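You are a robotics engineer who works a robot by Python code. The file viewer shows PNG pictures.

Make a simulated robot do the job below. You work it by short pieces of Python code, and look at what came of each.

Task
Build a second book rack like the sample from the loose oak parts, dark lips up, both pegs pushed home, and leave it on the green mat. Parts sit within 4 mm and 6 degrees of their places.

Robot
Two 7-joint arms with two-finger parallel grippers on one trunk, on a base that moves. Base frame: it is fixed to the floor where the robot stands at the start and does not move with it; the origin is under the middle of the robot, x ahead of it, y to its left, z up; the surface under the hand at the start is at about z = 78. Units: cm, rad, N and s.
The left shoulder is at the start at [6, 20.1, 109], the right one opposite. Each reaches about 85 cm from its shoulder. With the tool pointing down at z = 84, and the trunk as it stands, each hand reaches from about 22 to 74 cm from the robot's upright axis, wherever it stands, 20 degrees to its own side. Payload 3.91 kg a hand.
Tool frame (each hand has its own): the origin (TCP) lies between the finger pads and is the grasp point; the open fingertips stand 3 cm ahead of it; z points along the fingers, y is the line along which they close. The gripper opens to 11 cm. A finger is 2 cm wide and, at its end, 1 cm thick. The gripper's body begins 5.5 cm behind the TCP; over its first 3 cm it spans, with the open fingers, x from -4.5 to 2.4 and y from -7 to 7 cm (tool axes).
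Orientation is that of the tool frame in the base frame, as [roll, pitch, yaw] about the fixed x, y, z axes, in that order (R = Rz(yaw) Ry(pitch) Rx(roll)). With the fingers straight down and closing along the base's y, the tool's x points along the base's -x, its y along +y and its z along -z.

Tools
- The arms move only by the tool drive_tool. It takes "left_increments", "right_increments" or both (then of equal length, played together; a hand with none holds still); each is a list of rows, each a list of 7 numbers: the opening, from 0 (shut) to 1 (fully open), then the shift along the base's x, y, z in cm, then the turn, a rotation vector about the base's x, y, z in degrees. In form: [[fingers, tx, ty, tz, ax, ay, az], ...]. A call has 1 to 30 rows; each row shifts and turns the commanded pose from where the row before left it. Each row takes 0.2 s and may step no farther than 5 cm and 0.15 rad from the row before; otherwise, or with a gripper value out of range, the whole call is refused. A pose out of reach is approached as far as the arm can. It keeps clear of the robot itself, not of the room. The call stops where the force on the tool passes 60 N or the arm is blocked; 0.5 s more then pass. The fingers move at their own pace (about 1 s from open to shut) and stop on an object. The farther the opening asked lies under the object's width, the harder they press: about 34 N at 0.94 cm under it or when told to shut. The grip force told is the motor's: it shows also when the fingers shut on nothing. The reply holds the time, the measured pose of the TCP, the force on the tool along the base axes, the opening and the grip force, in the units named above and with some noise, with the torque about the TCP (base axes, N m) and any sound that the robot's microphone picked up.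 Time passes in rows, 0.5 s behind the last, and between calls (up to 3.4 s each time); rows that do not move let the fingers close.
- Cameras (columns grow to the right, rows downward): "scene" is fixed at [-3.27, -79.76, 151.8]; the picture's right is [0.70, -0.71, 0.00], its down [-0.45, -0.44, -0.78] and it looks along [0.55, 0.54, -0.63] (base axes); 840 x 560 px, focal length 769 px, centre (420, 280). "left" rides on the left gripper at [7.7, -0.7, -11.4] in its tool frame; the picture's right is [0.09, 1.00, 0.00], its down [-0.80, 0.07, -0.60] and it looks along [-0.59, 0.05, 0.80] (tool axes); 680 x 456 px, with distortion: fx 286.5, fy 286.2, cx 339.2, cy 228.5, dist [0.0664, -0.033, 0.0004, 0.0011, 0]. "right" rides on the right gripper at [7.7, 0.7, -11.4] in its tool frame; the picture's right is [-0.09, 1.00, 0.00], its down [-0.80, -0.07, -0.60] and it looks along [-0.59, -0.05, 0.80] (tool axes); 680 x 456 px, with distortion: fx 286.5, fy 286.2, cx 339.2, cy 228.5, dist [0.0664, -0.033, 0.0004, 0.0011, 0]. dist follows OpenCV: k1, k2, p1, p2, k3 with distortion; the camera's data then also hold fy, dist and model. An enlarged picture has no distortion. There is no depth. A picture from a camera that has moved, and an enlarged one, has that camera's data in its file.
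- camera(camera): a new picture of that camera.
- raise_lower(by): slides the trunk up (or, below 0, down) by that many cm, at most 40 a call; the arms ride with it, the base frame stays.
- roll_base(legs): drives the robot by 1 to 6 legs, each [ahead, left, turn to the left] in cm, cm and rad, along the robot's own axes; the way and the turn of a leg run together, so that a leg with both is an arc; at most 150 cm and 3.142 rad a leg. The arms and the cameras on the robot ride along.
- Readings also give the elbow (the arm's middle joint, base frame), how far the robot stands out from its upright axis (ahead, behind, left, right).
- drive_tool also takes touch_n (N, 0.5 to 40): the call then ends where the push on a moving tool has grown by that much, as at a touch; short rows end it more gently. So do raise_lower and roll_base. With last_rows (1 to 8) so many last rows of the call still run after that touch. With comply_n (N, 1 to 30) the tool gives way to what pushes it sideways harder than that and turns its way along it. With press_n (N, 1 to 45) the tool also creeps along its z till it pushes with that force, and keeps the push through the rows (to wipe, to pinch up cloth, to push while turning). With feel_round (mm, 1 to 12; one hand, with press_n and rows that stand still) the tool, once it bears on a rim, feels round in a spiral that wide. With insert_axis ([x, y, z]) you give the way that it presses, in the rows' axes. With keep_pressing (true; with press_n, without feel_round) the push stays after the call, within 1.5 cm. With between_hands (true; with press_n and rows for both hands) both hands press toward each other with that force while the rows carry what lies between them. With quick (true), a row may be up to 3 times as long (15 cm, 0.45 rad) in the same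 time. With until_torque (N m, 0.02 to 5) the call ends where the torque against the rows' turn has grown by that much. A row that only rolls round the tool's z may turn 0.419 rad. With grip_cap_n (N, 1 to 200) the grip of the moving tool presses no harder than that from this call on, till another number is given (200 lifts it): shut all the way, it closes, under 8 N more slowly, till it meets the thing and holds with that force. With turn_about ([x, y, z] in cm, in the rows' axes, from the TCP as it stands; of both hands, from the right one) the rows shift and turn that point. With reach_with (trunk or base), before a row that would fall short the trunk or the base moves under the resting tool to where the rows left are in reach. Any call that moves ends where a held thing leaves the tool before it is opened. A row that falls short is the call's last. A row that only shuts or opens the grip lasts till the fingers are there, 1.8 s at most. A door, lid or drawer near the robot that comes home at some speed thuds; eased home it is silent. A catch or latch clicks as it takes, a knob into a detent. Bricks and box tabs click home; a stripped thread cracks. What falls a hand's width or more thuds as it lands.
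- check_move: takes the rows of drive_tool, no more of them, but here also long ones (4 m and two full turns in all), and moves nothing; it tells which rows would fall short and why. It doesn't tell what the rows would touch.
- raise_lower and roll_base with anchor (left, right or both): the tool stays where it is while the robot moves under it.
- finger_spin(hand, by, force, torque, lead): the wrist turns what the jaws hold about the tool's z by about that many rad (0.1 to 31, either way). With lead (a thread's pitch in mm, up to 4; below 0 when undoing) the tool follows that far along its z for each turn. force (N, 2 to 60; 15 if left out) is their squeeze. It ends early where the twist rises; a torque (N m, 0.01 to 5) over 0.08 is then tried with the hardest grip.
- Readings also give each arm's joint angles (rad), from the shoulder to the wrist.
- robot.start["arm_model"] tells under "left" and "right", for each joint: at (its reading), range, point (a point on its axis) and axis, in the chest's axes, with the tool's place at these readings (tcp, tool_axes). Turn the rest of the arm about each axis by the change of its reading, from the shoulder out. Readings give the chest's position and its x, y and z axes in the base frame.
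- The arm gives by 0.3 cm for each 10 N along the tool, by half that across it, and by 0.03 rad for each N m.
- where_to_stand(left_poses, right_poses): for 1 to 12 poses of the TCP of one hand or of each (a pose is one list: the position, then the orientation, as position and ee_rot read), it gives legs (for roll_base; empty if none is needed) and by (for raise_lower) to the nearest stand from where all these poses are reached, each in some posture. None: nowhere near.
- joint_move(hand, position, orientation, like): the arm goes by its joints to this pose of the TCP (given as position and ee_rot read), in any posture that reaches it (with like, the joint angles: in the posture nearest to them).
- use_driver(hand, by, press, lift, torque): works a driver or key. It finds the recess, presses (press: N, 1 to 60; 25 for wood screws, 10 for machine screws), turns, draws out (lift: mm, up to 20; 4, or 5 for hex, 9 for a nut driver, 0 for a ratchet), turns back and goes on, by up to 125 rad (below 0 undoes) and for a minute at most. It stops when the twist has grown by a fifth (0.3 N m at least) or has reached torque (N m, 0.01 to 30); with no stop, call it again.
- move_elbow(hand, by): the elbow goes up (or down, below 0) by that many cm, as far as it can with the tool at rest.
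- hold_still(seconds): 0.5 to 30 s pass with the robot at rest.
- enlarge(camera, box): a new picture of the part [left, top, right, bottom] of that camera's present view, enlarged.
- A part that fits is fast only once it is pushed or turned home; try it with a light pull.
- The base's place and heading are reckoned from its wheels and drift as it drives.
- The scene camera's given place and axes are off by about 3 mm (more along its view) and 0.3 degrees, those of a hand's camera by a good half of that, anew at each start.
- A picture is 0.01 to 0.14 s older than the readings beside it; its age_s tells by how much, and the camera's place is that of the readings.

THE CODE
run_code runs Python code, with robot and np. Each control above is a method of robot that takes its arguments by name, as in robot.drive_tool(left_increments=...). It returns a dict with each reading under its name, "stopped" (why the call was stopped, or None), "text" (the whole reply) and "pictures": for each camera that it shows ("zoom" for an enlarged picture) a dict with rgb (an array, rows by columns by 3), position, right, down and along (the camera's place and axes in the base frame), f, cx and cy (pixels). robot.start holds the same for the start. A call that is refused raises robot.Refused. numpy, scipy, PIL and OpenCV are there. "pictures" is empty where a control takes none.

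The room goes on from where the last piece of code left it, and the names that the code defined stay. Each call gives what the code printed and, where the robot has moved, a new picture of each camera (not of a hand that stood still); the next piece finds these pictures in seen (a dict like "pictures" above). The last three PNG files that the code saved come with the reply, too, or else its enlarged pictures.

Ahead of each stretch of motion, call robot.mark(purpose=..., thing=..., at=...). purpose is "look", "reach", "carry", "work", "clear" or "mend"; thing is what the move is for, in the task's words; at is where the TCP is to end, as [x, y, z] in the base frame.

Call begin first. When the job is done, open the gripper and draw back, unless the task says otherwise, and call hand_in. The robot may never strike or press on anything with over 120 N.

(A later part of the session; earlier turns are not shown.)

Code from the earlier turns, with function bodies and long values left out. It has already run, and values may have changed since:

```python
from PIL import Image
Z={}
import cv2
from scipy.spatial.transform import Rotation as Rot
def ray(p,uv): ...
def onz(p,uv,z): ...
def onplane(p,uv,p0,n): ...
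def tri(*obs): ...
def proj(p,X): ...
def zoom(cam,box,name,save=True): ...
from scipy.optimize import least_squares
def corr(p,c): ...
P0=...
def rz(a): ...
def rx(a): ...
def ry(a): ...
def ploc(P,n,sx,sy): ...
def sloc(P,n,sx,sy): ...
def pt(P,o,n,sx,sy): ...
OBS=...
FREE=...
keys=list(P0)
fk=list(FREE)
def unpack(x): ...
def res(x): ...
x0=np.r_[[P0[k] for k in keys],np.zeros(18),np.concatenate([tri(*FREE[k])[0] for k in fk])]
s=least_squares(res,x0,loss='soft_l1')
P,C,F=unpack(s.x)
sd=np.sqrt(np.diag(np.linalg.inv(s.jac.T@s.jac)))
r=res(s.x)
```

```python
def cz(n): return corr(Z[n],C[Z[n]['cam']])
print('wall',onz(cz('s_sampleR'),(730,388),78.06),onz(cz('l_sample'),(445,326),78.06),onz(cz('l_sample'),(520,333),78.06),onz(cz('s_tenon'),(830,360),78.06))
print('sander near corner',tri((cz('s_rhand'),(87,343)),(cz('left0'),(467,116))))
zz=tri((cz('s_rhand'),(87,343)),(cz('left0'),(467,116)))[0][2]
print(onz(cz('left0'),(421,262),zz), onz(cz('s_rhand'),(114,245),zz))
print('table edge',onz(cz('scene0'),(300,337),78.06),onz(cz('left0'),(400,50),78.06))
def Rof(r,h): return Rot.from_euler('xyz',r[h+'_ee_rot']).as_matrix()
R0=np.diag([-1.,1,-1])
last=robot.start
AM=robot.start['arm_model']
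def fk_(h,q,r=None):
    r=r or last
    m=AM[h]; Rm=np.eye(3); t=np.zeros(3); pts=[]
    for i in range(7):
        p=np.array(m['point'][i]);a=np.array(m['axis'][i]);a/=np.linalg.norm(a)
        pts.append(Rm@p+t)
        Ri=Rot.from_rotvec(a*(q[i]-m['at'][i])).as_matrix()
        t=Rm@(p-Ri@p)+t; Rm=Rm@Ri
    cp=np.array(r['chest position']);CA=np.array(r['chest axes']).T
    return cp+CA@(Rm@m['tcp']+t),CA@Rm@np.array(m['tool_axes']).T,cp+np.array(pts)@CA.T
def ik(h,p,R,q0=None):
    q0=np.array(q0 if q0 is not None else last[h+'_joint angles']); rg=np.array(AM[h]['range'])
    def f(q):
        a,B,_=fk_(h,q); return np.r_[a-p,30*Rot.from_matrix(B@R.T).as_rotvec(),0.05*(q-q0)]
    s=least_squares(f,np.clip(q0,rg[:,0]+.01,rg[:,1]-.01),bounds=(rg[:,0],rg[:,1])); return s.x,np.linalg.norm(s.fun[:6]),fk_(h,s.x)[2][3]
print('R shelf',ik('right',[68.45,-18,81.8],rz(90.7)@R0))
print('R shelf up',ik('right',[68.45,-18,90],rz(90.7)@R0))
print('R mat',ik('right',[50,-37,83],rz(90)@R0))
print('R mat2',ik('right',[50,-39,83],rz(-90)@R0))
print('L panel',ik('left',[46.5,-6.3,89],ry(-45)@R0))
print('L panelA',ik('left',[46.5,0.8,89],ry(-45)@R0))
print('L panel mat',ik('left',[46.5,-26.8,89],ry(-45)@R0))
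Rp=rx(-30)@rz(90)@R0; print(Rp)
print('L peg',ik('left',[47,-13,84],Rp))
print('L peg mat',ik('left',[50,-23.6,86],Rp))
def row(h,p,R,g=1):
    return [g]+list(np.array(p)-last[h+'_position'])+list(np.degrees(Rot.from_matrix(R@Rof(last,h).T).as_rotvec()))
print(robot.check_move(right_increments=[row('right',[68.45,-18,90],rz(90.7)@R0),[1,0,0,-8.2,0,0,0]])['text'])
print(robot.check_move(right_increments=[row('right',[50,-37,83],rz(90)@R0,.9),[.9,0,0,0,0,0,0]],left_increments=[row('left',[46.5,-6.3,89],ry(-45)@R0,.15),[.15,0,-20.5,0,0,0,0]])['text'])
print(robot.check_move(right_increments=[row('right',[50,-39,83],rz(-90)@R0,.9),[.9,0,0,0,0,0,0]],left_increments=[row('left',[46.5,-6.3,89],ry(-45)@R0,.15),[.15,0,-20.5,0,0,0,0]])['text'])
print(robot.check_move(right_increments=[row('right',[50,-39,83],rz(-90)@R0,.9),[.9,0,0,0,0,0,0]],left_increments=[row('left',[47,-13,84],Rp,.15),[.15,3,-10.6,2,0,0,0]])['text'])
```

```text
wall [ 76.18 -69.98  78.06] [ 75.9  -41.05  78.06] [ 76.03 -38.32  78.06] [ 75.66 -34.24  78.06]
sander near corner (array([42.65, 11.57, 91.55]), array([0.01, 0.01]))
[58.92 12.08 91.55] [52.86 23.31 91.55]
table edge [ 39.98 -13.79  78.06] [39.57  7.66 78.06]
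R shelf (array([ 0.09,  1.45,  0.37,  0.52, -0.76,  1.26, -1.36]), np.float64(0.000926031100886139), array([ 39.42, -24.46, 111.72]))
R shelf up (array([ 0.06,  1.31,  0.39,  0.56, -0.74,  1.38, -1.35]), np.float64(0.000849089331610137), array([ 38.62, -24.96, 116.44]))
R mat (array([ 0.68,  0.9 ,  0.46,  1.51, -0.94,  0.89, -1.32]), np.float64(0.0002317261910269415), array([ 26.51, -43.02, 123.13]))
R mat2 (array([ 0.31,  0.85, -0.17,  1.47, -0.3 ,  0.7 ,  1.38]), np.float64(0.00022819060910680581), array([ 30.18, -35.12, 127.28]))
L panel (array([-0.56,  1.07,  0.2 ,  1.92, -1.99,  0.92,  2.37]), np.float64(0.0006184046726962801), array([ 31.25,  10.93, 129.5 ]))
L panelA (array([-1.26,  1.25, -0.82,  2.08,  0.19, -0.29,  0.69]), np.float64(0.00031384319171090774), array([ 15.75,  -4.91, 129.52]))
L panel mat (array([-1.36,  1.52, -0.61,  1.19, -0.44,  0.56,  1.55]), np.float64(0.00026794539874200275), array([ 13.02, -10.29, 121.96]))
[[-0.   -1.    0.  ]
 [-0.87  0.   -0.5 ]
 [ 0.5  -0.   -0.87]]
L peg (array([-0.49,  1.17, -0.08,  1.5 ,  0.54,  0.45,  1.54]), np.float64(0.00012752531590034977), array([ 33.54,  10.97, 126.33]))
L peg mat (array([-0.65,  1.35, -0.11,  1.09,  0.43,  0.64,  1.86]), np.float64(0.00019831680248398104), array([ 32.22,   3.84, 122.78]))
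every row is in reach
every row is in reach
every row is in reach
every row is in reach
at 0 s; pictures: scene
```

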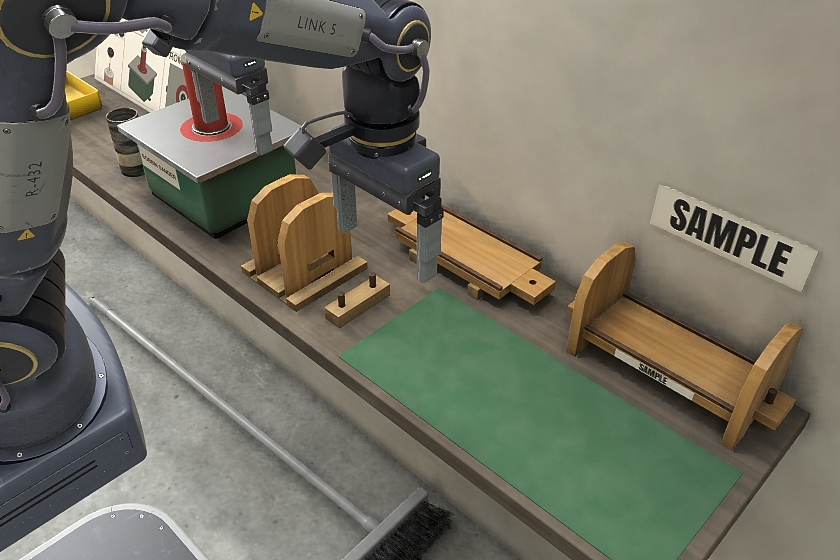

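```python
T=np.array(last['right_position'])
c=cz('s_rgrip')
for nm,uv,x in [('far tip inner near-corner',(160,297),-1),('far tip inner far-corner',(220,265),1),('carriage bot outer near',(538,270),-1.15),('carriage bot outer far',(624,220),1.15),('carriage bot inner near',(500,245),-1.15),('thick outer near',(537,435),-1),('thick outer far',(611,390),1),('rail near bot',(450,209),-2.4),('rail near top',(450,124),-2.4),('rail far top',(611,38),2.4),('tip outer far',(591,492),1),('tip inner near',(499,512),-1)]:
    print(nm,onplane(c,uv,T+[x,0,0],[1,0,0])-T)
print('by y plane', onplane(c,(160,297),T+[0,5.5,0],[0,1,0])-T,onplane(c,(220,265),T+[0,5.5,0],[0,1,0])-T)
from scipy.interpolate import PchipInterpolator, CubicSpline
def pose(h): return np.array(last[h+'_position'],float),Rof(last,h)
G={'left':1.0,'right':1.0}
def path(h,wps,v=3.0,w=0.11,n=None,start=None):
    """wps: list of (pos,R,opening); smooth eased rows"""
    p0,Rs=start or pose(h)
    pts=[np.r_[p0,0,0,0,G[h]]]
    for p,R,g in wps:
        rv=np.radians(R) if np.ndim(R)==1 else Rot.from_matrix(R@Rs.T).as_rotvec()
        pts.append(np.r_[p,rv,G[h] if g is None else g])
    pts=np.array(pts); d=np.diff(pts,axis=0)
    seg=np.maximum(np.maximum(np.linalg.norm(d[:,:3],axis=1)/v,np.linalg.norm(d[:,3:6],axis=1)/w),1e-3)
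    s=np.r_[0,np.cumsum(seg)]; f=PchipInterpolator(s,pts)
    n=n or int(min(30,max(2,np.ceil(s[-1])+3)))
    wt=np.minimum(1,np.minimum(np.arange(n)+.7,np.arange(n)[::-1]+.5)/3); u=np.r_[0,np.cumsum(wt)]/wt.sum()*s[-1]
    q=f(u); rows=[]
    for a,b in zip(q[:-1],q[1:]):
        dr=(Rot.from_rotvec(b[3:6])*Rot.from_rotvec(a[3:6]).inv()).as_rotvec()
        rows.append([float(np.clip(b[6],0,1))]+[float(x) for x in b[:3]-a[:3]]+[float(x) for x in np.degrees(dr)])
    return rows
def show(r,hs=('left','right')):
    print('t',r['t'],'stopped:',r['stopped'])
    for h in hs:
        print(h,r[h+'_position'],r[h+'_ee_rot'],'F',r[h+'_wrist_force'],'M',r[h+'_ft_torque'],'w',r[h+'_grip_width'],'gf',r[h+'_grasp_force'],'q',r[h+'_joint angles'],'el',r[h+'_elbow'])
    print({k:v for k,v in r.items() if k not in robot.start},'chest',r['chest position'],r['robot x, y, heading'])
def go(h,rows,**kw):
    global last
    last=robot.drive_tool(**{h+'_increments':rows},**kw); G[h]=rows[-1][0]; show(last); return last
Rsh=rz(90.75)@R0
rows=path('right',[([60,-20.5,98],rz(72)@R0,1.0),([67.2,-17.7,89.5],Rsh,0.975)])
print(np.array(rows)); print(robot.check_move(right_increments=rows)['text'])
```

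```text
far tip inner near-corner [-1.    5.91 -3.08]
far tip inner far-corner [ 1.    6.06 -3.24]
carriage bot outer near [-1.15 -6.56  4.07]
carriage bot outer far [ 1.15 -6.78  4.27]
carriage bot inner near [-1.15 -5.48  4.15]
thick outer near [-1.   -6.43 -0.35]
thick outer far [ 1.   -6.67 -0.11]
rail near bot [-2.4  -5.31  5.57]
rail near top [-2.4  -5.34  7.6 ]
rail far top [ 2.4  -5.15  7.37]
tip outer far [ 1.   -6.15 -3.21]
tip inner near [-1.   -5.29 -3.11]
by y plane [-1.33  5.5  -2.7 ] [ 0.54  5.5  -2.73]
[[ 1.    0.35  0.27 -0.    0.   -0.    1.61]
 [ 1.    0.86  0.64 -0.04  0.   -0.01  3.87]
 [ 1.    1.38  0.99 -0.14  0.   -0.02  6.02]
 [ 1.    1.56  1.07 -0.27  0.   -0.02  6.53]
 [ 1.    1.58  1.04 -0.38  0.   -0.01  6.36]
 [ 1.    1.6   1.   -0.49  0.   -0.01  6.19]
 [ 1.    1.61  0.97 -0.58  0.   -0.01  6.03]
 [ 1.    1.63  0.94 -0.67  0.   -0.01  5.88]
 [ 1.    1.65  0.91 -0.75  0.   -0.01  5.73]
 [ 1.    1.66  0.88 -0.83  0.   -0.01  5.59]
 [ 1.    1.67  0.85 -0.89  0.   -0.01  5.45]
 [ 1.    1.68  0.83 -0.95  0.   -0.    5.32]
 [ 1.    1.7   0.8  -1.    0.   -0.    5.19]
 [ 1.    1.71  0.77 -1.17 -0.   -0.    5.05]
 [ 0.99  1.75  0.72 -1.8   0.   -0.    4.79]
 [ 0.99  1.78  0.68 -2.26  0.   -0.    4.57]
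 [ 0.98  1.5   0.54 -2.06 -0.    0.    3.68]
 [ 0.98  0.9   0.32 -1.25 -0.    0.    2.16]
 [ 0.97  0.3   0.1  -0.41 -0.    0.    0.71]]
every row is in reach
at 0 s; pictures: scene
```

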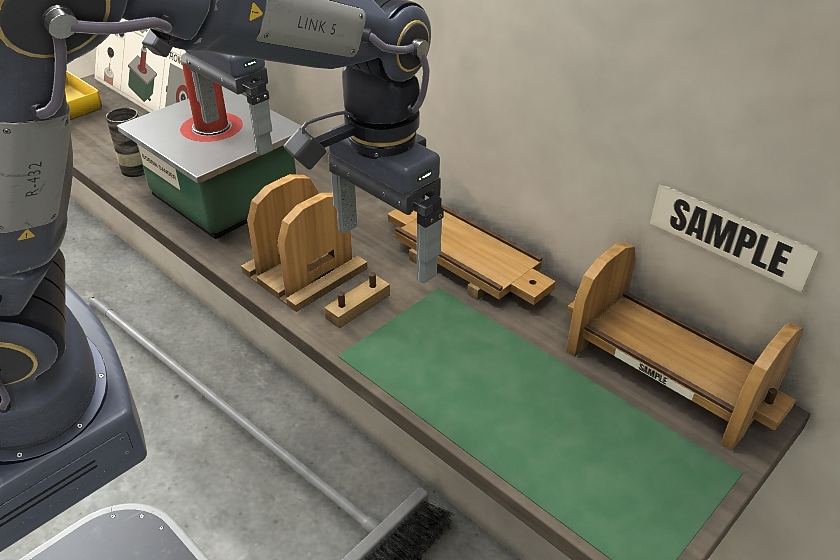

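```python
robot.mark(purpose='reach',thing='oak shelf',at=[68.5,-17.7,81.9])
go('right',rows)
ST={}
def snap(tag,cams):
    global last
    for cam in cams:
        r=robot.camera(camera=cam); p=r['pictures'][cam]; p['cam']=cam; Z[cam+tag]=p
    ST[tag]=last
snap('1',['right'])
zoom('right',[140,30,540,300],'r1_shelf')
zoom('scene',[390,120,570,310],'s1_shelf')
```

```text
t 4.9 stopped: None
left [44.64, 1.35, 104.67] [3.139, -0.002, 3.14] F [0.2, -0.3, 0.1] M [-0.01, 0.0, 0.01] w 10.99 gf 0.0 q [-0.621, 0.627, -0.11, 1.587, -0.264, 1.126, 0.663] el [22.24, 18.74, 138.8]
right [66.96, -17.54, 89.49] [3.136, 0.001, -1.557] F [0.2, -0.1, 0.5] M [-0.03, -0.03, -0.01] w 10.7 gf 0.0 q [0.126, 1.267, 0.534, 0.716, -0.883, 1.351, -1.255] el [37.89, -27.43, 117.11]
{"right joints allow a turn about the tool's z of": [4.538, -1.745]} chest [0.2, -0.04, 108.93] [-0.16, -0.25, -0.001]
at 5 s; pictures: scene, right, r1_shelf.png, s1_shelf.png
```

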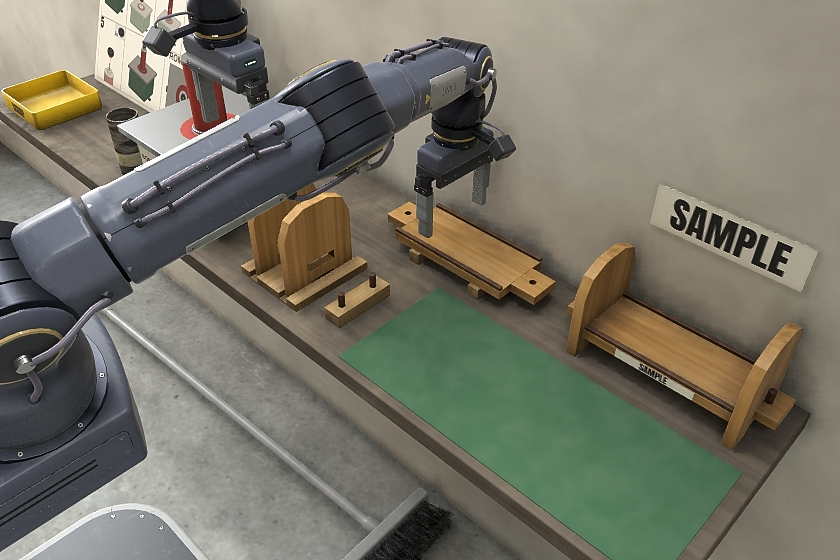

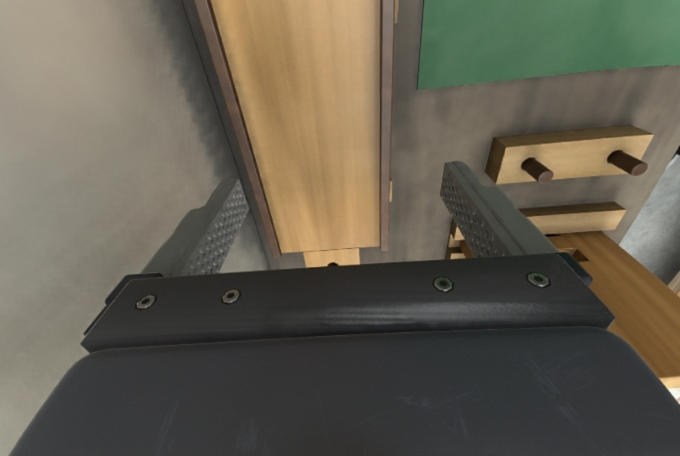

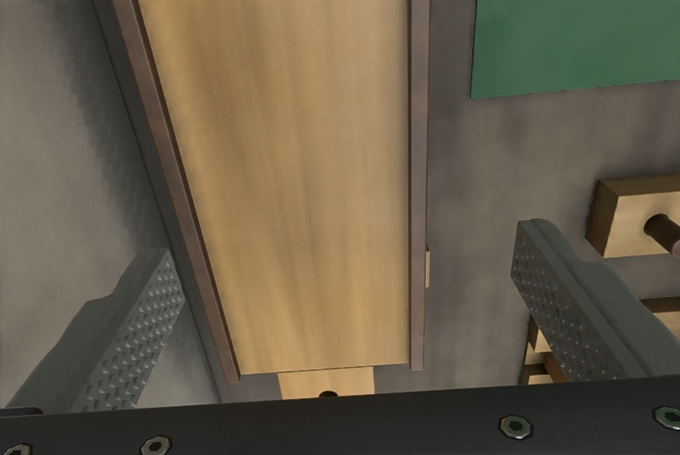

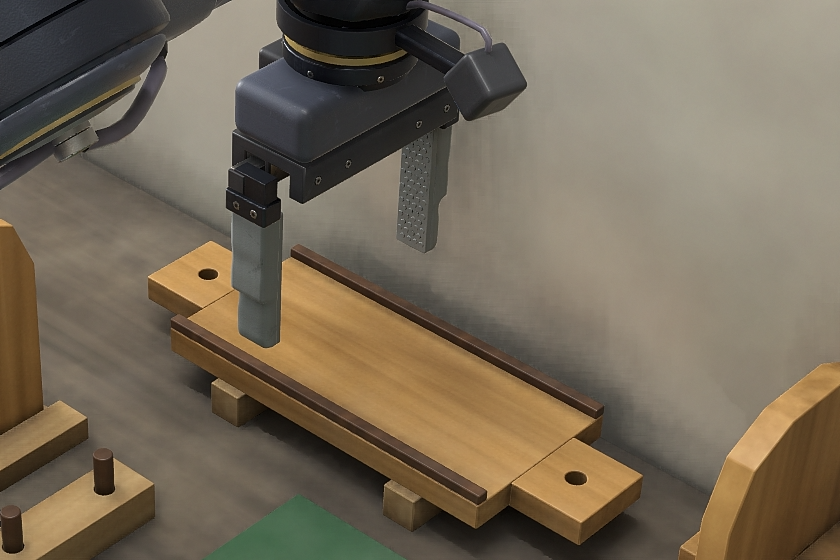

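```python
zoom('right',[250,190,410,280],'r1_end')
zoom('right',[470,100,670,280],'r1_pegs')
zoom('right',[130,130,570,330],'r1_fing')
```

```text
at 5 s; pictures: r1_end.png, r1_pegs.png, r1_fing.png
```

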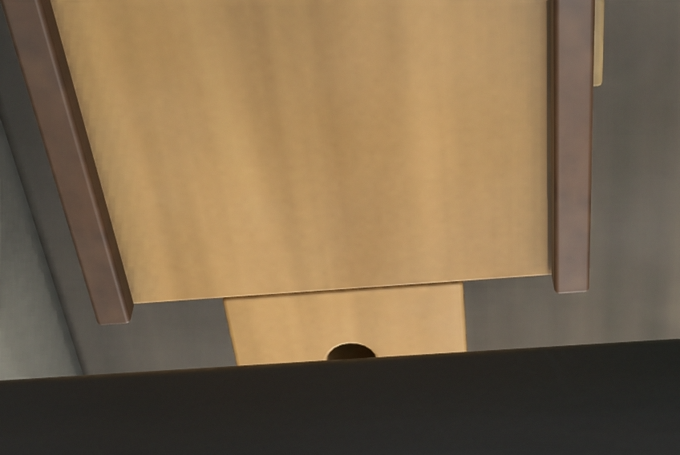

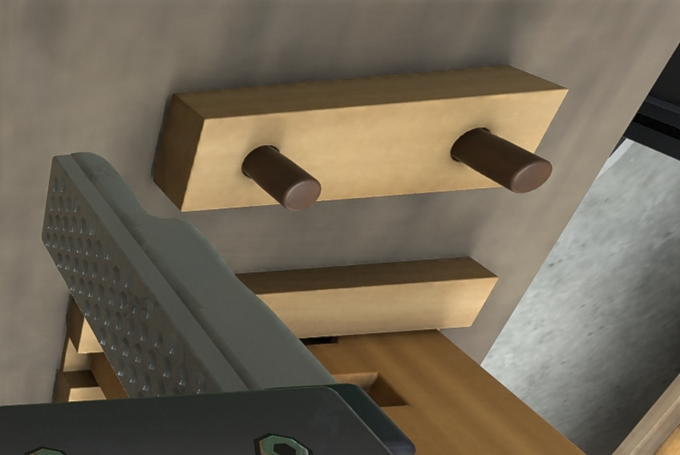

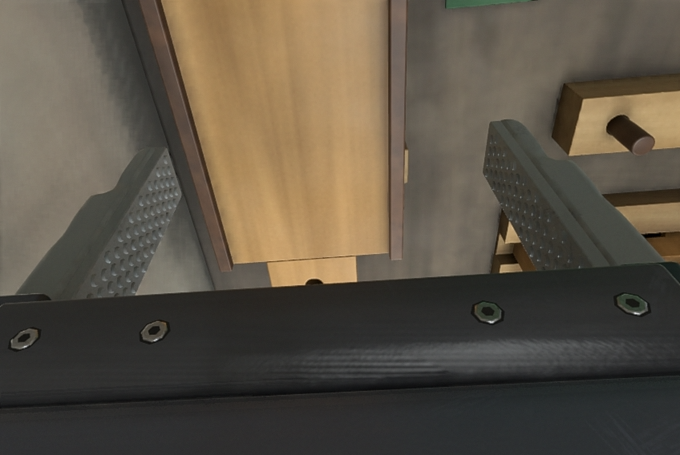

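```python
ST['0']=robot.start
for n in Z: Z[n]['tag']='1' if n in('right1','r1_shelf','s1_shelf','r1_end','r1_pegs','r1_fing') else '0'
OBS+=[('r1_end','S','lo',1,1,98,324),('r1_end','S','li',1,1,129,323),('r1_end','S','lo',-1,1,589,292),('r1_end','S','li',-1,1,557,293),('r1_end','S','rt',1,1,223,298),('r1_end','S','rt',-1,1,464,281),
('s1_shelf','S','tt',-1,1,148,277),('s1_shelf','S','tt',1,1,213,240),('s1_shelf','S','h',0,1,207.5,274),('s1_shelf','S','lo',1,1,298,244),('s1_shelf','S','h',0,-1,576,478),
('r1_pegs','B','m0',-1,-1,378,372),('r1_pegs','B','m1',-1,-1,410,405)]
FREE['peg1'].append(('r1_pegs',(532,177)));FREE['peg2'].append(('r1_pegs',(302.5,195)))
FREE['bl1'].append(('r1_pegs',(569,89)));FREE['bl1b'].append(('r1_pegs',(508,65)));FREE['bl3'].append(('r1_pegs',(204,119)))
FREE['st1'].append(('r1_pegs',(498,277)));FREE['st1b'].append(('r1_pegs',(469,257)));FREE['mat2'].append(('r1_shelf',(471,98)))
HOBS=[('r1_fing','right','s-b',23.5,339),('r1_fing','right','s-a',153.5,331),('r1_fing','right','s+a',487,313),('r1_fing','right','s+b',632,304),
('left0','left','s-b',162,272.5),('left0','left','s-a',252,277),('left0','left','s+a',452,290),('left0','left','s+b',533,296),
('s_rgrip','right','s+a',180,21),('s_rgrip','right','s-a',344,115),('s_rgrip','right','s-b',416,156),('s_endtop','right','s+b',598,11),('s_endtop','right','s+a',681,58),
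('s_lhand','left','s+b',296,186),('s_lhand','left','s+a',329,202),('s_lhand','left','s-a',409,246),('s_lhand','left','s-b',444,265),
('s1_shelf','right','s+b',318,180),('s1_shelf','right','s+a',348,163),('s1_shelf','right','s-a',419,124),('s1_shelf','right','s-b',447,108),
('r1_fing','right','f-+',166,148),('r1_fing','right','f--',182,196),('r1_fing','right','f++',491,122),('r1_fing','right','f+-',483,172),('s_rgrip','right','f++',160,297),('s_rgrip','right','f+-',220,265)]
P.update(sa=2.6,sb=4.6,sx=2.45,sz=-6.4,fx=0.9,fz=2.95)
def hloc(P,n,w):
    s=1 if n[1]=='+' else -1
    if n[0]=='s': return np.array([P['sx'],s*P['s'+n[2]],P['sz']])
    return np.array([(1 if n[2]=='+' else -1)*P['fx'],s*w/2,P['fz']])
CM={'left':(np.array([7.7,-.7,-11.4]),),'right':(np.array([7.7,.7,-11.4]),)}
for n in ['right0','right1','r1_shelf','r1_fing','left0','l_ends']:
    p=Z[n];h=p['cam'];r=ST[p['tag']];R=Rof(r,h)
    print(n,R.T@(p['position']-r[h+'_position']),np.round(R.T@p['right'],4).tolist(),np.round(R.T@p['along'],4).tolist())
```

```text
right0 [  7.95   0.61 -11.35] [-0.0879, 0.9961, 0.0] [-0.5929, -0.0523, 0.8036]
right1 [  7.68   0.61 -11.46] [-0.0893, 0.996, -0.0016] [-0.5945, -0.052, 0.8025]
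r1_shelf [  7.68   0.61 -11.46] [-0.0893, 0.996, -0.0016] [-0.5945, -0.052, 0.8025]
r1_fing [  7.68   0.61 -11.46] [-0.0893, 0.996, -0.0016] [-0.5945, -0.052, 0.8025]
left0 [  7.72  -0.72 -11.46] [0.0901, 0.996, -0.0004] [-0.5922, 0.054, 0.8039]
l_ends [  7.72  -0.72 -11.46] [0.0901, 0.996, -0.0004] [-0.5922, 0.054, 0.8039]
at 5 s; pictures: none, as the robot has not moved
```

```python
for i in range(6):
    r=robot.camera(camera='right'); p=r['pictures']['right']
    if i==0: print(r.keys(), r['text'])
    print(r.get('t'),r.get('right_position'),r.get('right_ee_rot'),p['position'],p['along'].tolist(),r.get('right_joint angles'),r.get('chest position'))
print(fk_('right',last['right_joint angles'])[0],fk_('left',last['left_joint angles'])[0])
r=robot.start;print(fk_('right',r['right_joint angles'],r)[0],fk_('left',r['left_joint angles'],r)[0])
```

```text
dict_keys(['stopped', 'text', 'taken', 'pictures']) taken
None None None [ 66.52 -25.24 100.95] [0.0393, 0.5959, -0.8022] None None
None None None [ 66.52 -25.24 100.95] [0.0393, 0.5959, -0.8022] None None
None None None [ 66.52 -25.24 100.95] [0.0393, 0.5959, -0.8022] None None
None None None [ 66.52 -25.24 100.95] [0.0393, 0.5959, -0.8022] None None
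None None None [ 66.52 -25.24 100.95] [0.0393, 0.5959, -0.8022] None None
None None None [ 66.52 -25.24 100.95] [0.0393, 0.5959, -0.8022] None None
[ 66.78 -17.54  89.66] [ 44.29   1.45 104.6 ]
[ 40.02 -31.96 105.6 ] [ 44.33   1.39 104.68]
at 5 s; pictures: none, as the robot has not moved
```

```python
def orth(M):
    U,_,Vt=np.linalg.svd(M); return U@Vt
def mk(s):
    al=np.array([-0.5935,-0.053*s,0.8031]); ri=np.array([-0.089*s,0.996,0]); return np.array([7.7,0.68*s,-11.42]),orth(np.stack([ri,np.cross(al,ri),al],1))
MOUNT={'right':mk(1),'left':mk(-1)}
def toolfromcam(p):
    t,M=MOUNT[p['cam']]; R=orth(np.stack([p['right'],p['down'],p['along']],1))@M.T
    return np.array(p['position'])-R@t,R
def handcam(p,Tp,c):
    t,M=MOUNT[p['cam']]; q=dict(p); q['position']=Tp[0]+Tp[1]@t; q['right'],q['down'],q['along']=(Tp[1]@M).T
    return corr(q,c)
def dpose(T,d): return T[0]+d[:3],Rot.from_rotvec(np.radians(d[3:6])).as_matrix()@T[1]
HP={('right','0'):toolfromcam(Z['right0']),('left','0'):toolfromcam(Z['left0']),('right','1'):toolfromcam(Z['right1'])}
print({k:v[0] for k,v in HP.items()})
keys=list(P); hk=list(HP)
def unpack(x):
    P=dict(zip(keys,x)); n=len(keys)
    C={'scene':x[n:n+6],'left':x[n+6:n+12],'right':x[n+12:n+18]}; n+=18
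    D=dict(zip(hk,x[n:n+6*len(hk)].reshape(-1,6))); n+=6*len(hk)
    return P,C,D,dict(zip(fk,x[n:].reshape(-1,3)))
def res(x):
    P,C,D,F=unpack(x); r=[]; T={k:dpose(HP[k],D[k]) for k in hk}
    cams={n:(corr(p,C['scene']) if p['cam']=='scene' else handcam(p,T[p['cam'],p['tag']],C[p['cam']])) for n,p in Z.items() if 'tag' in p}
    for im,o,n,sx,sy,u,v in OBS: r+=list((proj(cams[im],pt(P,o,n,sx,sy))[0]-[u,v])/1.2)
    for im,h,n,u,v in HOBS:
        tg=Z[im]['tag'];t,R=T[h,tg]
        r+=list((proj(cams[im],t+R@hloc(P,n,ST[tg][h+'_grip_width']))[0]-[u,v])/(1 if n[0]=='s' else 2.5))
    for k in fk:
        for im,uv in FREE[k]: r+=list((proj(cams[im],F[k])[0]-uv)/1.2)
    r+=list(C['scene']/[.3,.3,.5,.3,.3,.3])+list(C['left']/[.17,.17,.25,.2,.2,.2])+list(C['right']/[.17,.17,.25,.2,.2,.2])
    for k in hk: r+=list(D[k]/[.07,.07,.07,.12,.12,.12])
    r+=[(F['bl1b'][2]-P['zt'])/.03,(F['st1b'][2]-P['zt'])/.03,P['gap']/.03,(F['mat1'][2]-F['mat2'][2])/.03,(F['mat1'][2]-F['mat3'][2])/.03,(F['bl1'][2]-F['bl3'][2])/.02,(P['fz']-2.95)/.07]
    return np.array(r)
x0=np.r_[[P[k] for k in keys],C['scene'],C['left'],C['right'],np.zeros(6*len(hk)),np.concatenate([F[k] for k in fk])]
s=least_squares(res,x0,loss='soft_l1')
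P,C,D,F=unpack(s.x); sd=np.sqrt(np.diag(np.linalg.inv(s.jac.T@s.jac)))
print(', '.join('%s %.2f(%.2f)'%(k,P[k],sd[i]) for i,k in enumerate(keys))); print(C);print(D); print(F)
r=res(s.x); print(np.sqrt(np.mean(r**2)))
for i,o in enumerate(OBS+HOBS):
    if np.hypot(*r[2*i:2*i+2])>2.2: print(o,r[2*i:2*i+2])
c=handcam(Z['r1_end'],dpose(HP['right','1'],D['right','1']),C['right'])
print('back edge',onz(c,(2,125),P['zt']),onz(c,(82,372),P['zt']))
```

```text
{('right', '0'): array([ 40.07, -32.1 , 105.4 ]), ('left', '0'): array([ 44.56,   1.31, 104.65]), ('right', '1'): array([ 67.01, -17.51,  89.54])}
W 5.95(0.02), T 1.41(0.01), h1 10.05(0.05), w2 4.79(0.02), h2 12.78(0.05), w3 2.17(0.01), H 14.00(0.05), mw 2.57(0.02), mz0 2.91(0.04), mz1 4.56(0.04), Bx 49.92(0.06), By -6.43(0.07), Bz 78.37(0.12), Byaw 0.70(0.18), Broll 0.16(0.17), Ax 49.82(0.06), Ay 0.76(0.15), Ayaw 0.76(0.22), Aroll 0.92(0.60), L 10.50(0.03), SW 4.96(0.02), ST 1.42(0.02), TL 4.30(0.02), TW 2.48(0.01), HL 2.04(0.02), lip 0.60(0.02), Sx 68.59(0.07), Sy -19.20(0.07), Sz 81.42(0.11), Syaw 0.74(0.11), Mx 69.86(0.11), My -53.71(0.12), Myaw 0.72(0.13), zt 77.98(0.12), pegh 1.79(0.05), gap 0.07(0.02), sa 2.51(0.01), sb 4.59(0.02), sx 2.31(0.04), sz -6.43(0.08), fx 0.94(0.04), fz 2.93(0.07)
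{'scene': array([ 0.09,  0.08, -0.08, -0.4 , -0.03, -0.22]), 'left': array([-0.15,  0.  ,  0.04, -0.12,  0.01,  0.02]), 'right': array([-0.09, -0.05,  0.4 ,  0.09,  0.02, -0.14])}
{('right', '0'): array([ 0.07,  0.05,  0.1 ,  0.14,  0.03, -0.1 ]), ('left', '0'): array([-0.04,  0.  , -0.04,  0.03, -0.06, -0.02]), ('right', '1'): array([-0.02, -0.05, -0.02, -0.02, -0.02,  0.04])}
{'peg1': array([ 47.04, -14.98,  82.33]), 'peg2': array([ 53.05, -14.89,  82.34]), 'mat1': array([ 41.34, -20.59,  78.1 ]), 'mat2': array([ 61.29, -20.34,  78.1 ]), 'mat3': array([ 61.6 , -68.18,  78.09]), 'st1': array([43.02, -9.52, 79.34]), 'st2': array([42.76,  3.42, 79.39]), 'bl1': array([ 45.09, -16.51,  80.13]), 'bl2': array([ 45.06, -13.52,  80.09]), 'bl3': array([ 55.05, -16.34,  80.13]), 'bl1b': array([ 45.08, -16.48,  77.98]), 'st1b': array([42.99, -9.5 , 77.98])}
0.6763887816166064
('r_ends', 'B', '3', -1, -1, 473, 293) [2.75 0.38]
('s_tenon', 'S', 'tt', -1, -1, 556, 437) [2.36 0.29]
('s_tenon', 'S', 'rb', -1, -1, 389, 397) [-2.91 -1.82]
('l_sample', 'S', 'tb', -1, -1, 497, 168) [ 2.24 -1.6 ]
('l_shelf', 'S', 'tt', -1, 1, 640, 212) [-2.42  0.56]
('l_sample', 'MS', 'p', 0, 1, 221, 311) [1.1 2.3]
back edge [ 75.8  -11.05  77.98] [75.68 -3.49 77.98]
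at 5 s; pictures: none, as the robot has not moved
```

```python
def pose(h):
    p=robot.camera(camera=h)['pictures'][h]; p['cam']=h
    t,R=toolfromcam(p)
    return (t+np.array(last[h+'_position']))/2, orth(R+Rof(last,h))
rows=path('right',[([68.5,-17.7,86.2],Rsh,None),([68.55,-17.7,81.8],Rsh,None)],v=0.8)
r=go('right',rows,touch_n=5)
print(pose('right'))
zoom('scene',[390,160,570,310],'s2_shelf')
```

```text
t 8.8 stopped: None
left [44.64, 1.35, 104.66] [3.139, -0.002, 3.14] F [0.2, 0.2, 0.2] M [-0.05, 0.0, 0.02] w 10.99 gf 0.0 q [-0.621, 0.625, -0.11, 1.587, -0.264, 1.126, 0.663] el [22.24, 18.74, 138.8]
right [68.57, -17.89, 81.84] [-3.136, 0.003, -1.56] F [0.6, 0.7, 0.0] M [-0.03, -0.01, 0.02] w 10.7 gf 0.1 q [0.127, 1.447, 0.497, 0.552, -0.892, 1.274, -1.323] el [39.62, -25.64, 111.45]
{"right joints allow a turn about the tool's z of": [4.363, -1.745]} chest [0.21, -0.04, 108.93] [-0.16, -0.25, -0.001]
(array([ 68.55, -17.83,  81.85]), array([[ 0.01, -1.  ,  0.01],
       [-1.  , -0.01,  0.  ],
       [-0.  , -0.01, -1.  ]]))
at 9 s; pictures: scene, right, s2_shelf.png
```

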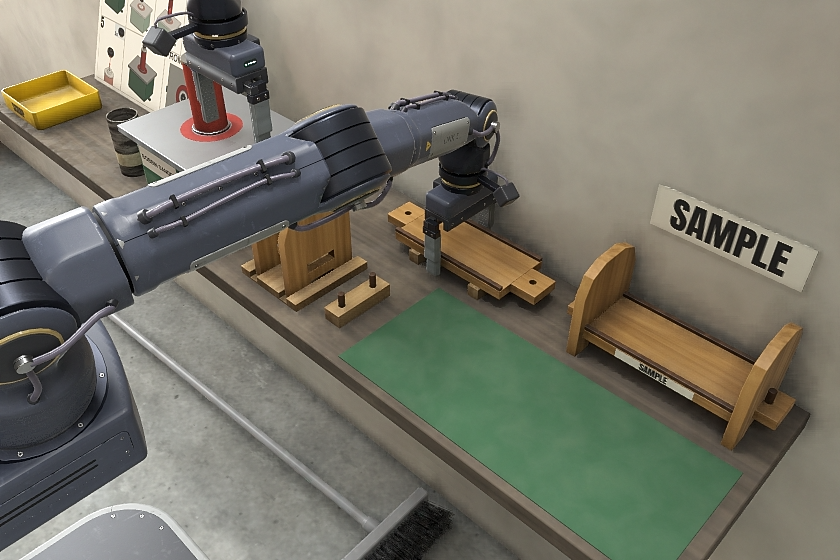

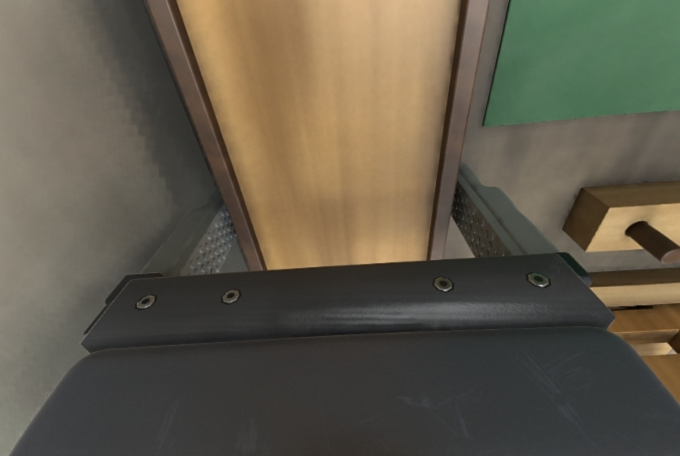

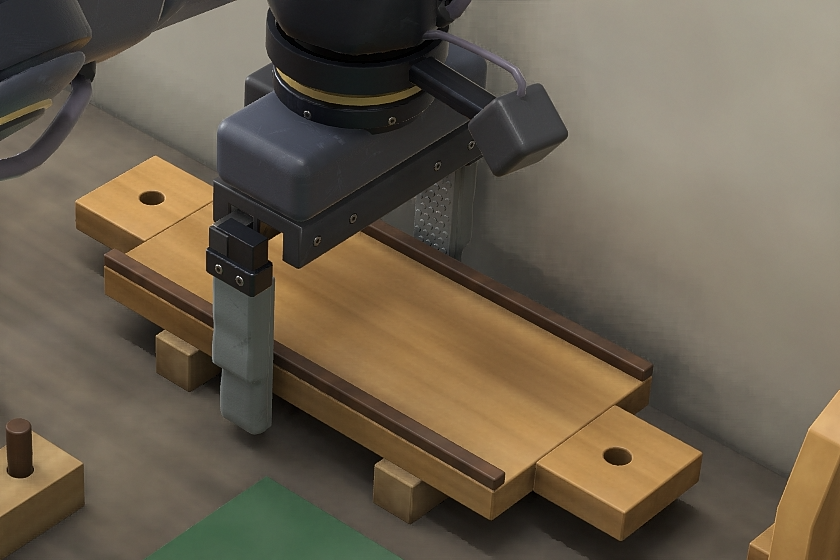

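```python
r=go('right',[[0,0,0,0,0,0,0]])
np.set_printoptions(precision=3,suppress=True,linewidth=150)
def snap(tag,cams):
    for cam in cams:
        p=robot.camera(camera=cam)['pictures'][cam]; p['cam']=cam;p['tag']=tag; Z[cam+tag]=p
    ST[tag]=last
snap('2',['right','scene'])
Tg=pose('right'); print(Tg, toolfromcam(Z['right2']))
zoom('scene',[390,160,570,310],'s2b_shelf')
```

```text
t 9.9 stopped: None
left [44.64, 1.36, 104.66] [3.139, -0.002, 3.14] F [-0.3, -0.2, 0.4] M [-0.02, 0.01, 0.0] w 10.99 gf 0.1 q [-0.621, 0.625, -0.11, 1.587, -0.264, 1.126, 0.663] el [22.24, 18.74, 138.8]
right [68.59, -17.89, 81.85] [-3.138, 0.003, -1.558] F [-1.4, 0.0, -0.4] M [0.05, -0.12, 0.04] w 9.98 gf 33.3 q [0.126, 1.449, 0.497, 0.546, -0.892, 1.276, -1.326] el [39.48, -25.54, 111.25]
{'left_mean force': [-0.05, -0.15, 0.08], 'right_mean force': [-0.14, -0.11, 0.52], "right joints allow a turn about the tool's z of": [4.363, -1.745]} chest [0.21, -0.03, 108.93] [-0.16, -0.25, -0.001]
(array([ 68.573, -17.834,  81.863]), array([[ 0.013, -1.   ,  0.004],
       [-1.   , -0.013,  0.003],
       [-0.003, -0.004, -1.   ]])) (array([ 68.557, -17.777,  81.876]), array([[ 0.013, -1.   ,  0.004],
       [-1.   , -0.013,  0.003],
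       [-0.003, -0.004, -1.   ]]))
at 10 s; pictures: scene, right, s2b_shelf.png
```

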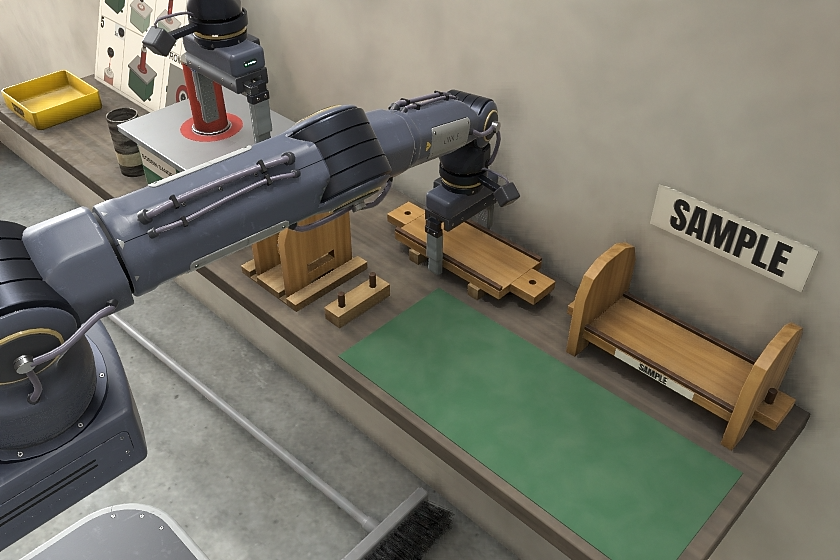

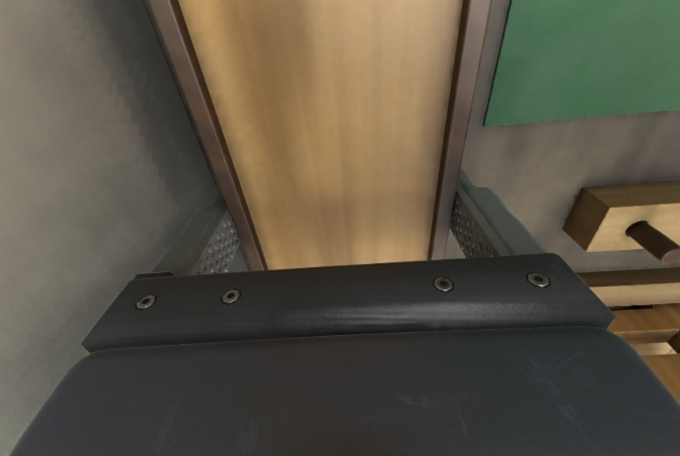

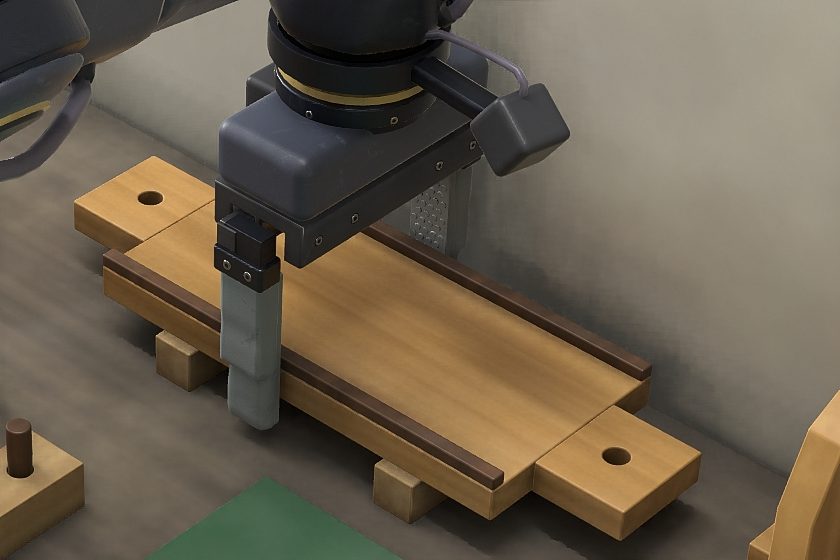

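```python
def inv(T): return -T[1].T@T[0],T[1].T
def mul(A,B): return A[0]+A[1]@B[0],A[1]@B[1]
S_in=mul(inv(Tg),(np.array([68.57,-19.2,81.42]),rz(0.74)))
print(S_in)
Sgoal=(np.array([50,-38.5,82.85]),rz(0.72))
Tt=mul(Sgoal,inv(S_in)); print(Tt)
robot.mark(purpose='carry',thing='oak shelf',at=[float(a) for a in Tt[0]])
R=Tt[1]
rows=path('right',[([68.0,-17.9,84],R,0),([63,-19.5,86.5],R,0),([57,-25.5,86.5],R,0),(Tt[0],R,0)],v=2.0)
r=go('right',rows)
snap('3',['right','scene','left'])
print(pose('right'))
zoom('scene',[360,230,600,430],'s3_shelf')
```

```text
(array([1.368, 0.023, 0.439]), array([[ 0.   , -1.   , -0.003],
       [-1.   , -0.   , -0.004],
       [ 0.004,  0.003, -1.   ]]))
(array([ 50.004, -37.134,  83.293]), array([[ 0.013, -1.   ,  0.004],
       [-1.   , -0.013,  0.003],
       [-0.003, -0.004, -1.   ]]))
t 14.1 stopped: None
left [44.6, 1.32, 104.6] [3.139, -0.002, 3.14] F [0.2, 0.1, 0.3] M [0.0, -0.01, 0.02] w 10.99 gf 0.2 q [-0.62, 0.627, -0.11, 1.588, -0.264, 1.124, 0.661] el [22.24, 18.74, 138.8]
right [49.93, -37.11, 83.41] [-3.138, 0.005, -1.56] F [-0.1, 0.0, -2.5] M [0.06, 0.02, 0.0] w 9.98 gf 33.7 q [0.705, 0.885, 0.499, 1.524, -0.956, 0.901, -1.323] el [25.85, -43.41, 123.23]
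{"right joints allow a turn about the tool's z of": [5.585, -1.745]} chest [0.35, -0.17, 109.03] [-0.16, -0.25, -0.001]
(array([ 49.938, -37.06 ,  83.388]), array([[ 0.013, -1.   ,  0.003],
       [-1.   , -0.013,  0.005],
       [-0.005, -0.003, -1.   ]]))
at 14 s; pictures: scene, right, s3_shelf.png
```

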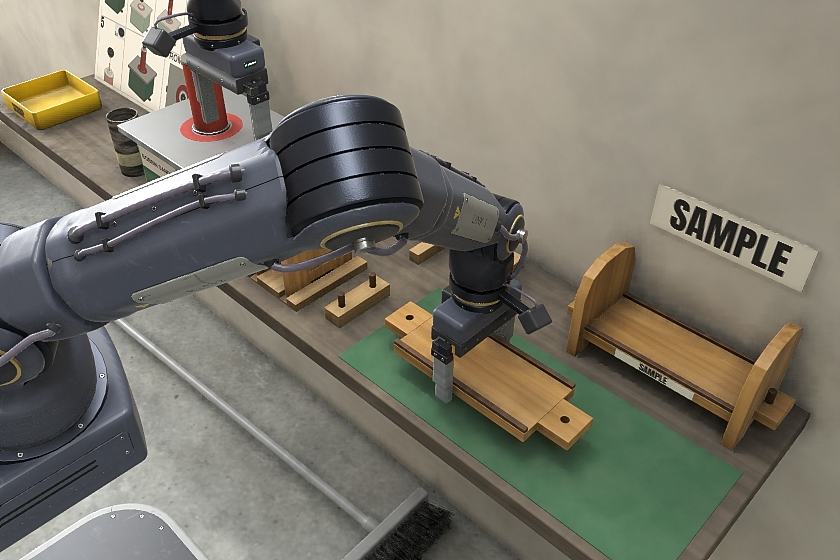

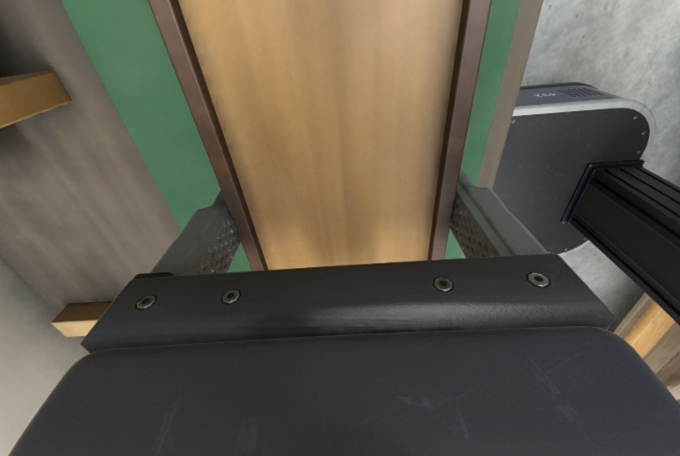

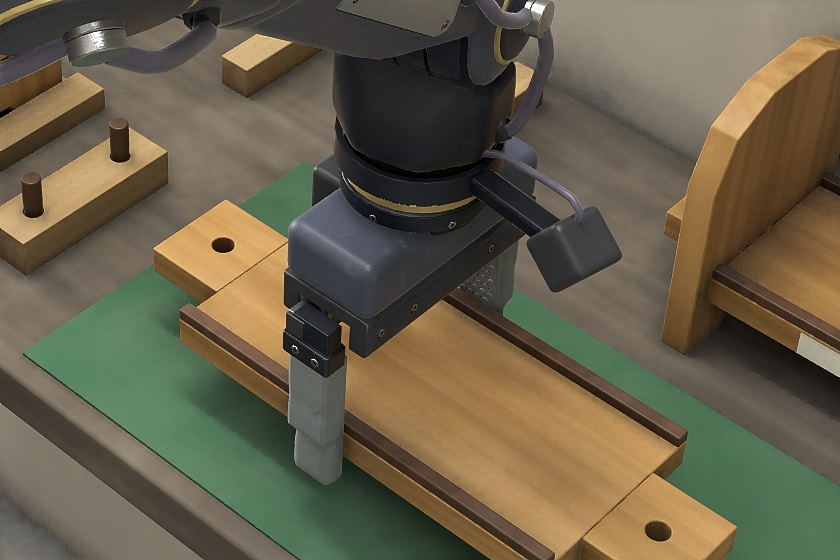

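```python
Rl=rz(0.7)@ry(-40)@R0
PB=(np.array([P['Bx'],P['By'],P['Bz']]),rz(0.7))
gB=PB[0]+PB[1]@[-3.3,0,11]
robot.mark(purpose='reach',thing='first oak end panel',at=[float(a) for a in gB])
pre=gB-6.5*Rl[:,2]
rows=path('left',[(gB-11*Rl[:,2]+[1.5,0.6,0.5],rz(0.7)@ry(-33)@R0,0.45),(pre,Rl,0.36)],v=2.0,w=0.1)
r=go('left',rows)
snap('4',['right','scene','left'])
print(pose('left'),pre)
zoom('left',[200,0,480,280],'l4_panel')
zoom('left',[0,40,240,240],'l4_tenon')
```

```text
t 17.4 stopped: None
left [42.35, -6.52, 94.36] [3.14, 0.704, -3.128] F [1.6, -0.2, -0.4] M [-0.01, 0.01, 0.01] w 3.9 gf 0.1 q [-1.438, 1.063, -0.75, 2.004, -0.911, 0.164, 1.833] el [9.8, -1.92, 134.39]
right [49.92, -37.11, 83.41] [-3.132, 0.002, -1.559] F [0.4, 0.0, -3.4] M [0.05, -0.01, 0.0] w 9.98 gf 33.8 q [0.702, 0.883, 0.496, 1.529, -0.962, 0.894, -1.316] el [25.85, -43.41, 123.23]
{"left joints allow a turn about the tool's z of": [5.236, -2.967]} chest [0.13, -0.31, 108.89] [-0.16, -0.25, -0.001]
(array([42.37 , -6.489, 94.447]), array([[-0.763, -0.013,  0.646],
       [-0.01 ,  1.   ,  0.009],
       [-0.646,  0.001, -0.763]])) [42.438 -6.526 94.347]
at 17 s; pictures: scene, left, l4_panel.png, l4_tenon.png
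```

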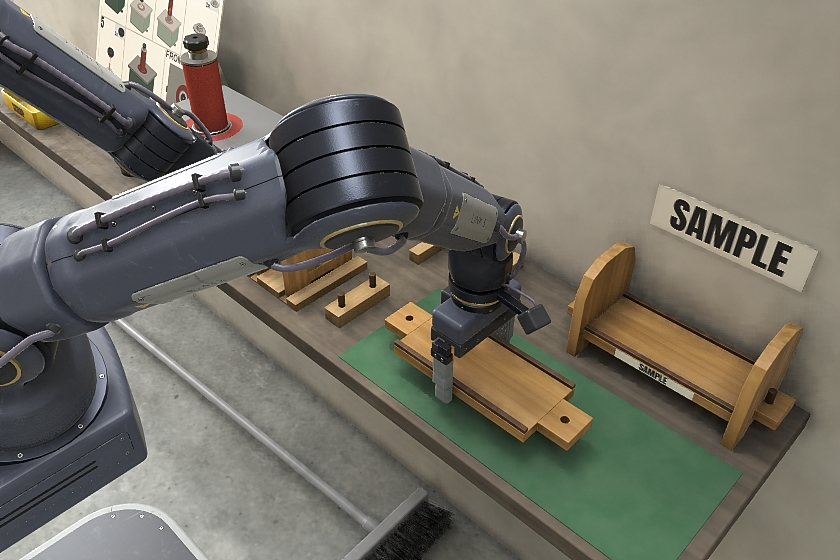

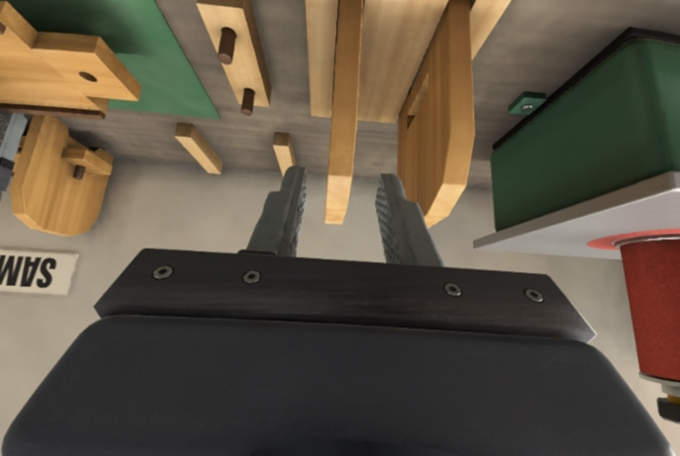

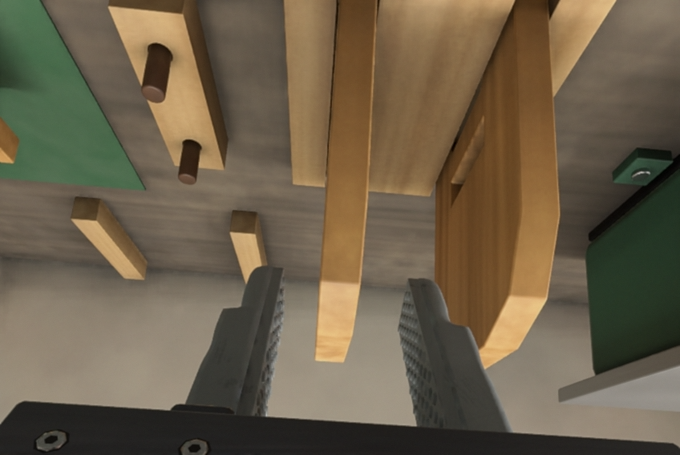

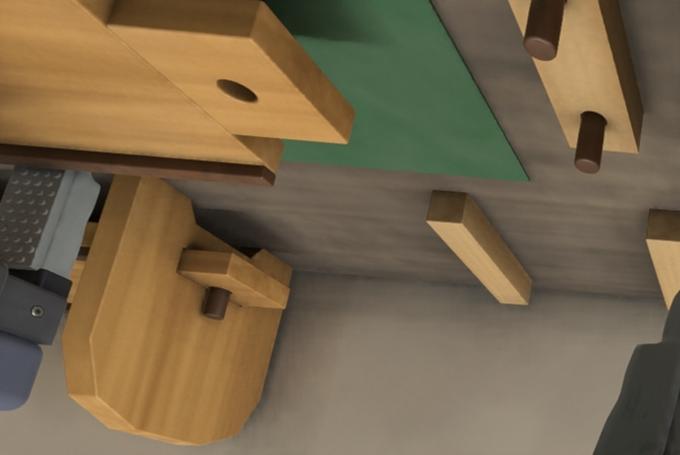

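```python
def cc(n):
    p=Z[n] if isinstance(n,str) else n
    return corr(p,C[p['cam']])
DM=dict(W=6.0,T=1.45,h1=10.05,w2=4.82,h2=12.8,w3=2.18,H=14.02,mw=2.58,mz0=2.91,mz1=4.56,L=10.5,SW=5.0,ST=1.46,TL=4.33,TW=2.5,HL=2.04,lip=.6,hr=.55)
def panel_edges(d=DM):
    o=[(-d['W'],0),(-d['W'],d['h1']),(-d['w2'],d['h2']),(-d['w3'],d['H']),(d['w3'],d['H']),(d['w2'],d['h2']),(d['W'],d['h1']),(d['W'],0)]
    m=[(-d['mw'],d['mz0']),(-d['mw'],d['mz1']),(d['mw'],d['mz1']),(d['mw'],d['mz0'])]
    E=[];t=d['T']/2
    for l in (o,m):
        for a,b in zip(l,l[1:]+l[:1]):
            for s in(-t,t): E.append(([a[0],s,a[1]],[b[0],s,b[1]]))
            E.append(([a[0],-t,a[1]],[a[0],t,a[1]]))
    return np.array(E,float)
def box_edges(lo,hi):
    E=[]
    for ax in range(3):
        o=[i for i in range(3) if i!=ax]
        for a in (lo,hi):
            for b in (lo,hi):
                p=np.zeros(3);p[o[0]]=a[o[0]];p[o[1]]=b[o[1]];q=p.copy();p[ax]=lo[ax];q[ax]=hi[ax];E.append((p,q))
    return E
def circ(c,r,n=24):
    a=np.linspace(0,2*np.pi,n+1);p=np.array(c)+r*np.stack([np.cos(a),np.sin(a),0*a],1);return list(zip(p[:-1],p[1:]))
def shelf_edges(d=DM):
    L=d['L'];E=box_edges([-d['SW'],-L,-d['ST']],[d['SW'],L,0])
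    for s in(-1,1):
        E+=box_edges([-d['TW'],s*L,-d['ST']],[d['TW'],s*(L+d['TL']),0])+box_edges([s*d['SW'],-L,0],[s*(d['SW']-.6),L,.6])+circ([0,s*(L+d['HL']),0],d['hr'])
    return np.array(E,float)
def overlay(n,objs,name=None,sc=2):
    c=cc(n);im=cv2.resize(np.ascontiguousarray(c['rgb']),None,fx=sc,fy=sc,interpolation=cv2.INTER_CUBIC)
    for k,(T,E) in enumerate(objs):
        for a,b in E:
            X=T[0]+np.linspace(a,b,6)@T[1].T
            if ((X-c['position'])@c['along']).min()<1: continue
            uv=(proj(c,X)+.5)*sc-.5
            if np.abs(uv).max()>1e4: continue
            cv2.polylines(im,[np.round(uv*16).astype(np.int32)],False,[(0,255,255),(255,0,255),(255,255,0)][k%3],1,cv2.LINE_AA,4)
    Image.fromarray(im).save((name or n)+'_o.png')
PA=(np.array([P['Ax'],P['Ay'],P['Bz']]),rz(0.74)@rx(P['Aroll']))
TS=mul(pose('right'),S_in)
overlay('l4_panel',[(PB,panel_edges()),(PA,panel_edges())])
overlay('l4_tenon',[(TS,shelf_edges())])
zoom('scene',[350,275,490,368],'s4_tenon',False)
overlay('s4_tenon',[(TS,shelf_edges())])
print(TS)
```

```text
(array([ 49.927, -38.49 ,  82.926]), array([[ 1.   , -0.012, -0.004],
       [ 0.012,  1.   ,  0.001],
       [ 0.004, -0.001,  1.   ]]))
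at 17 s; pictures: l4_panel_o.png, l4_tenon_o.png, s4_tenon_o.png
```

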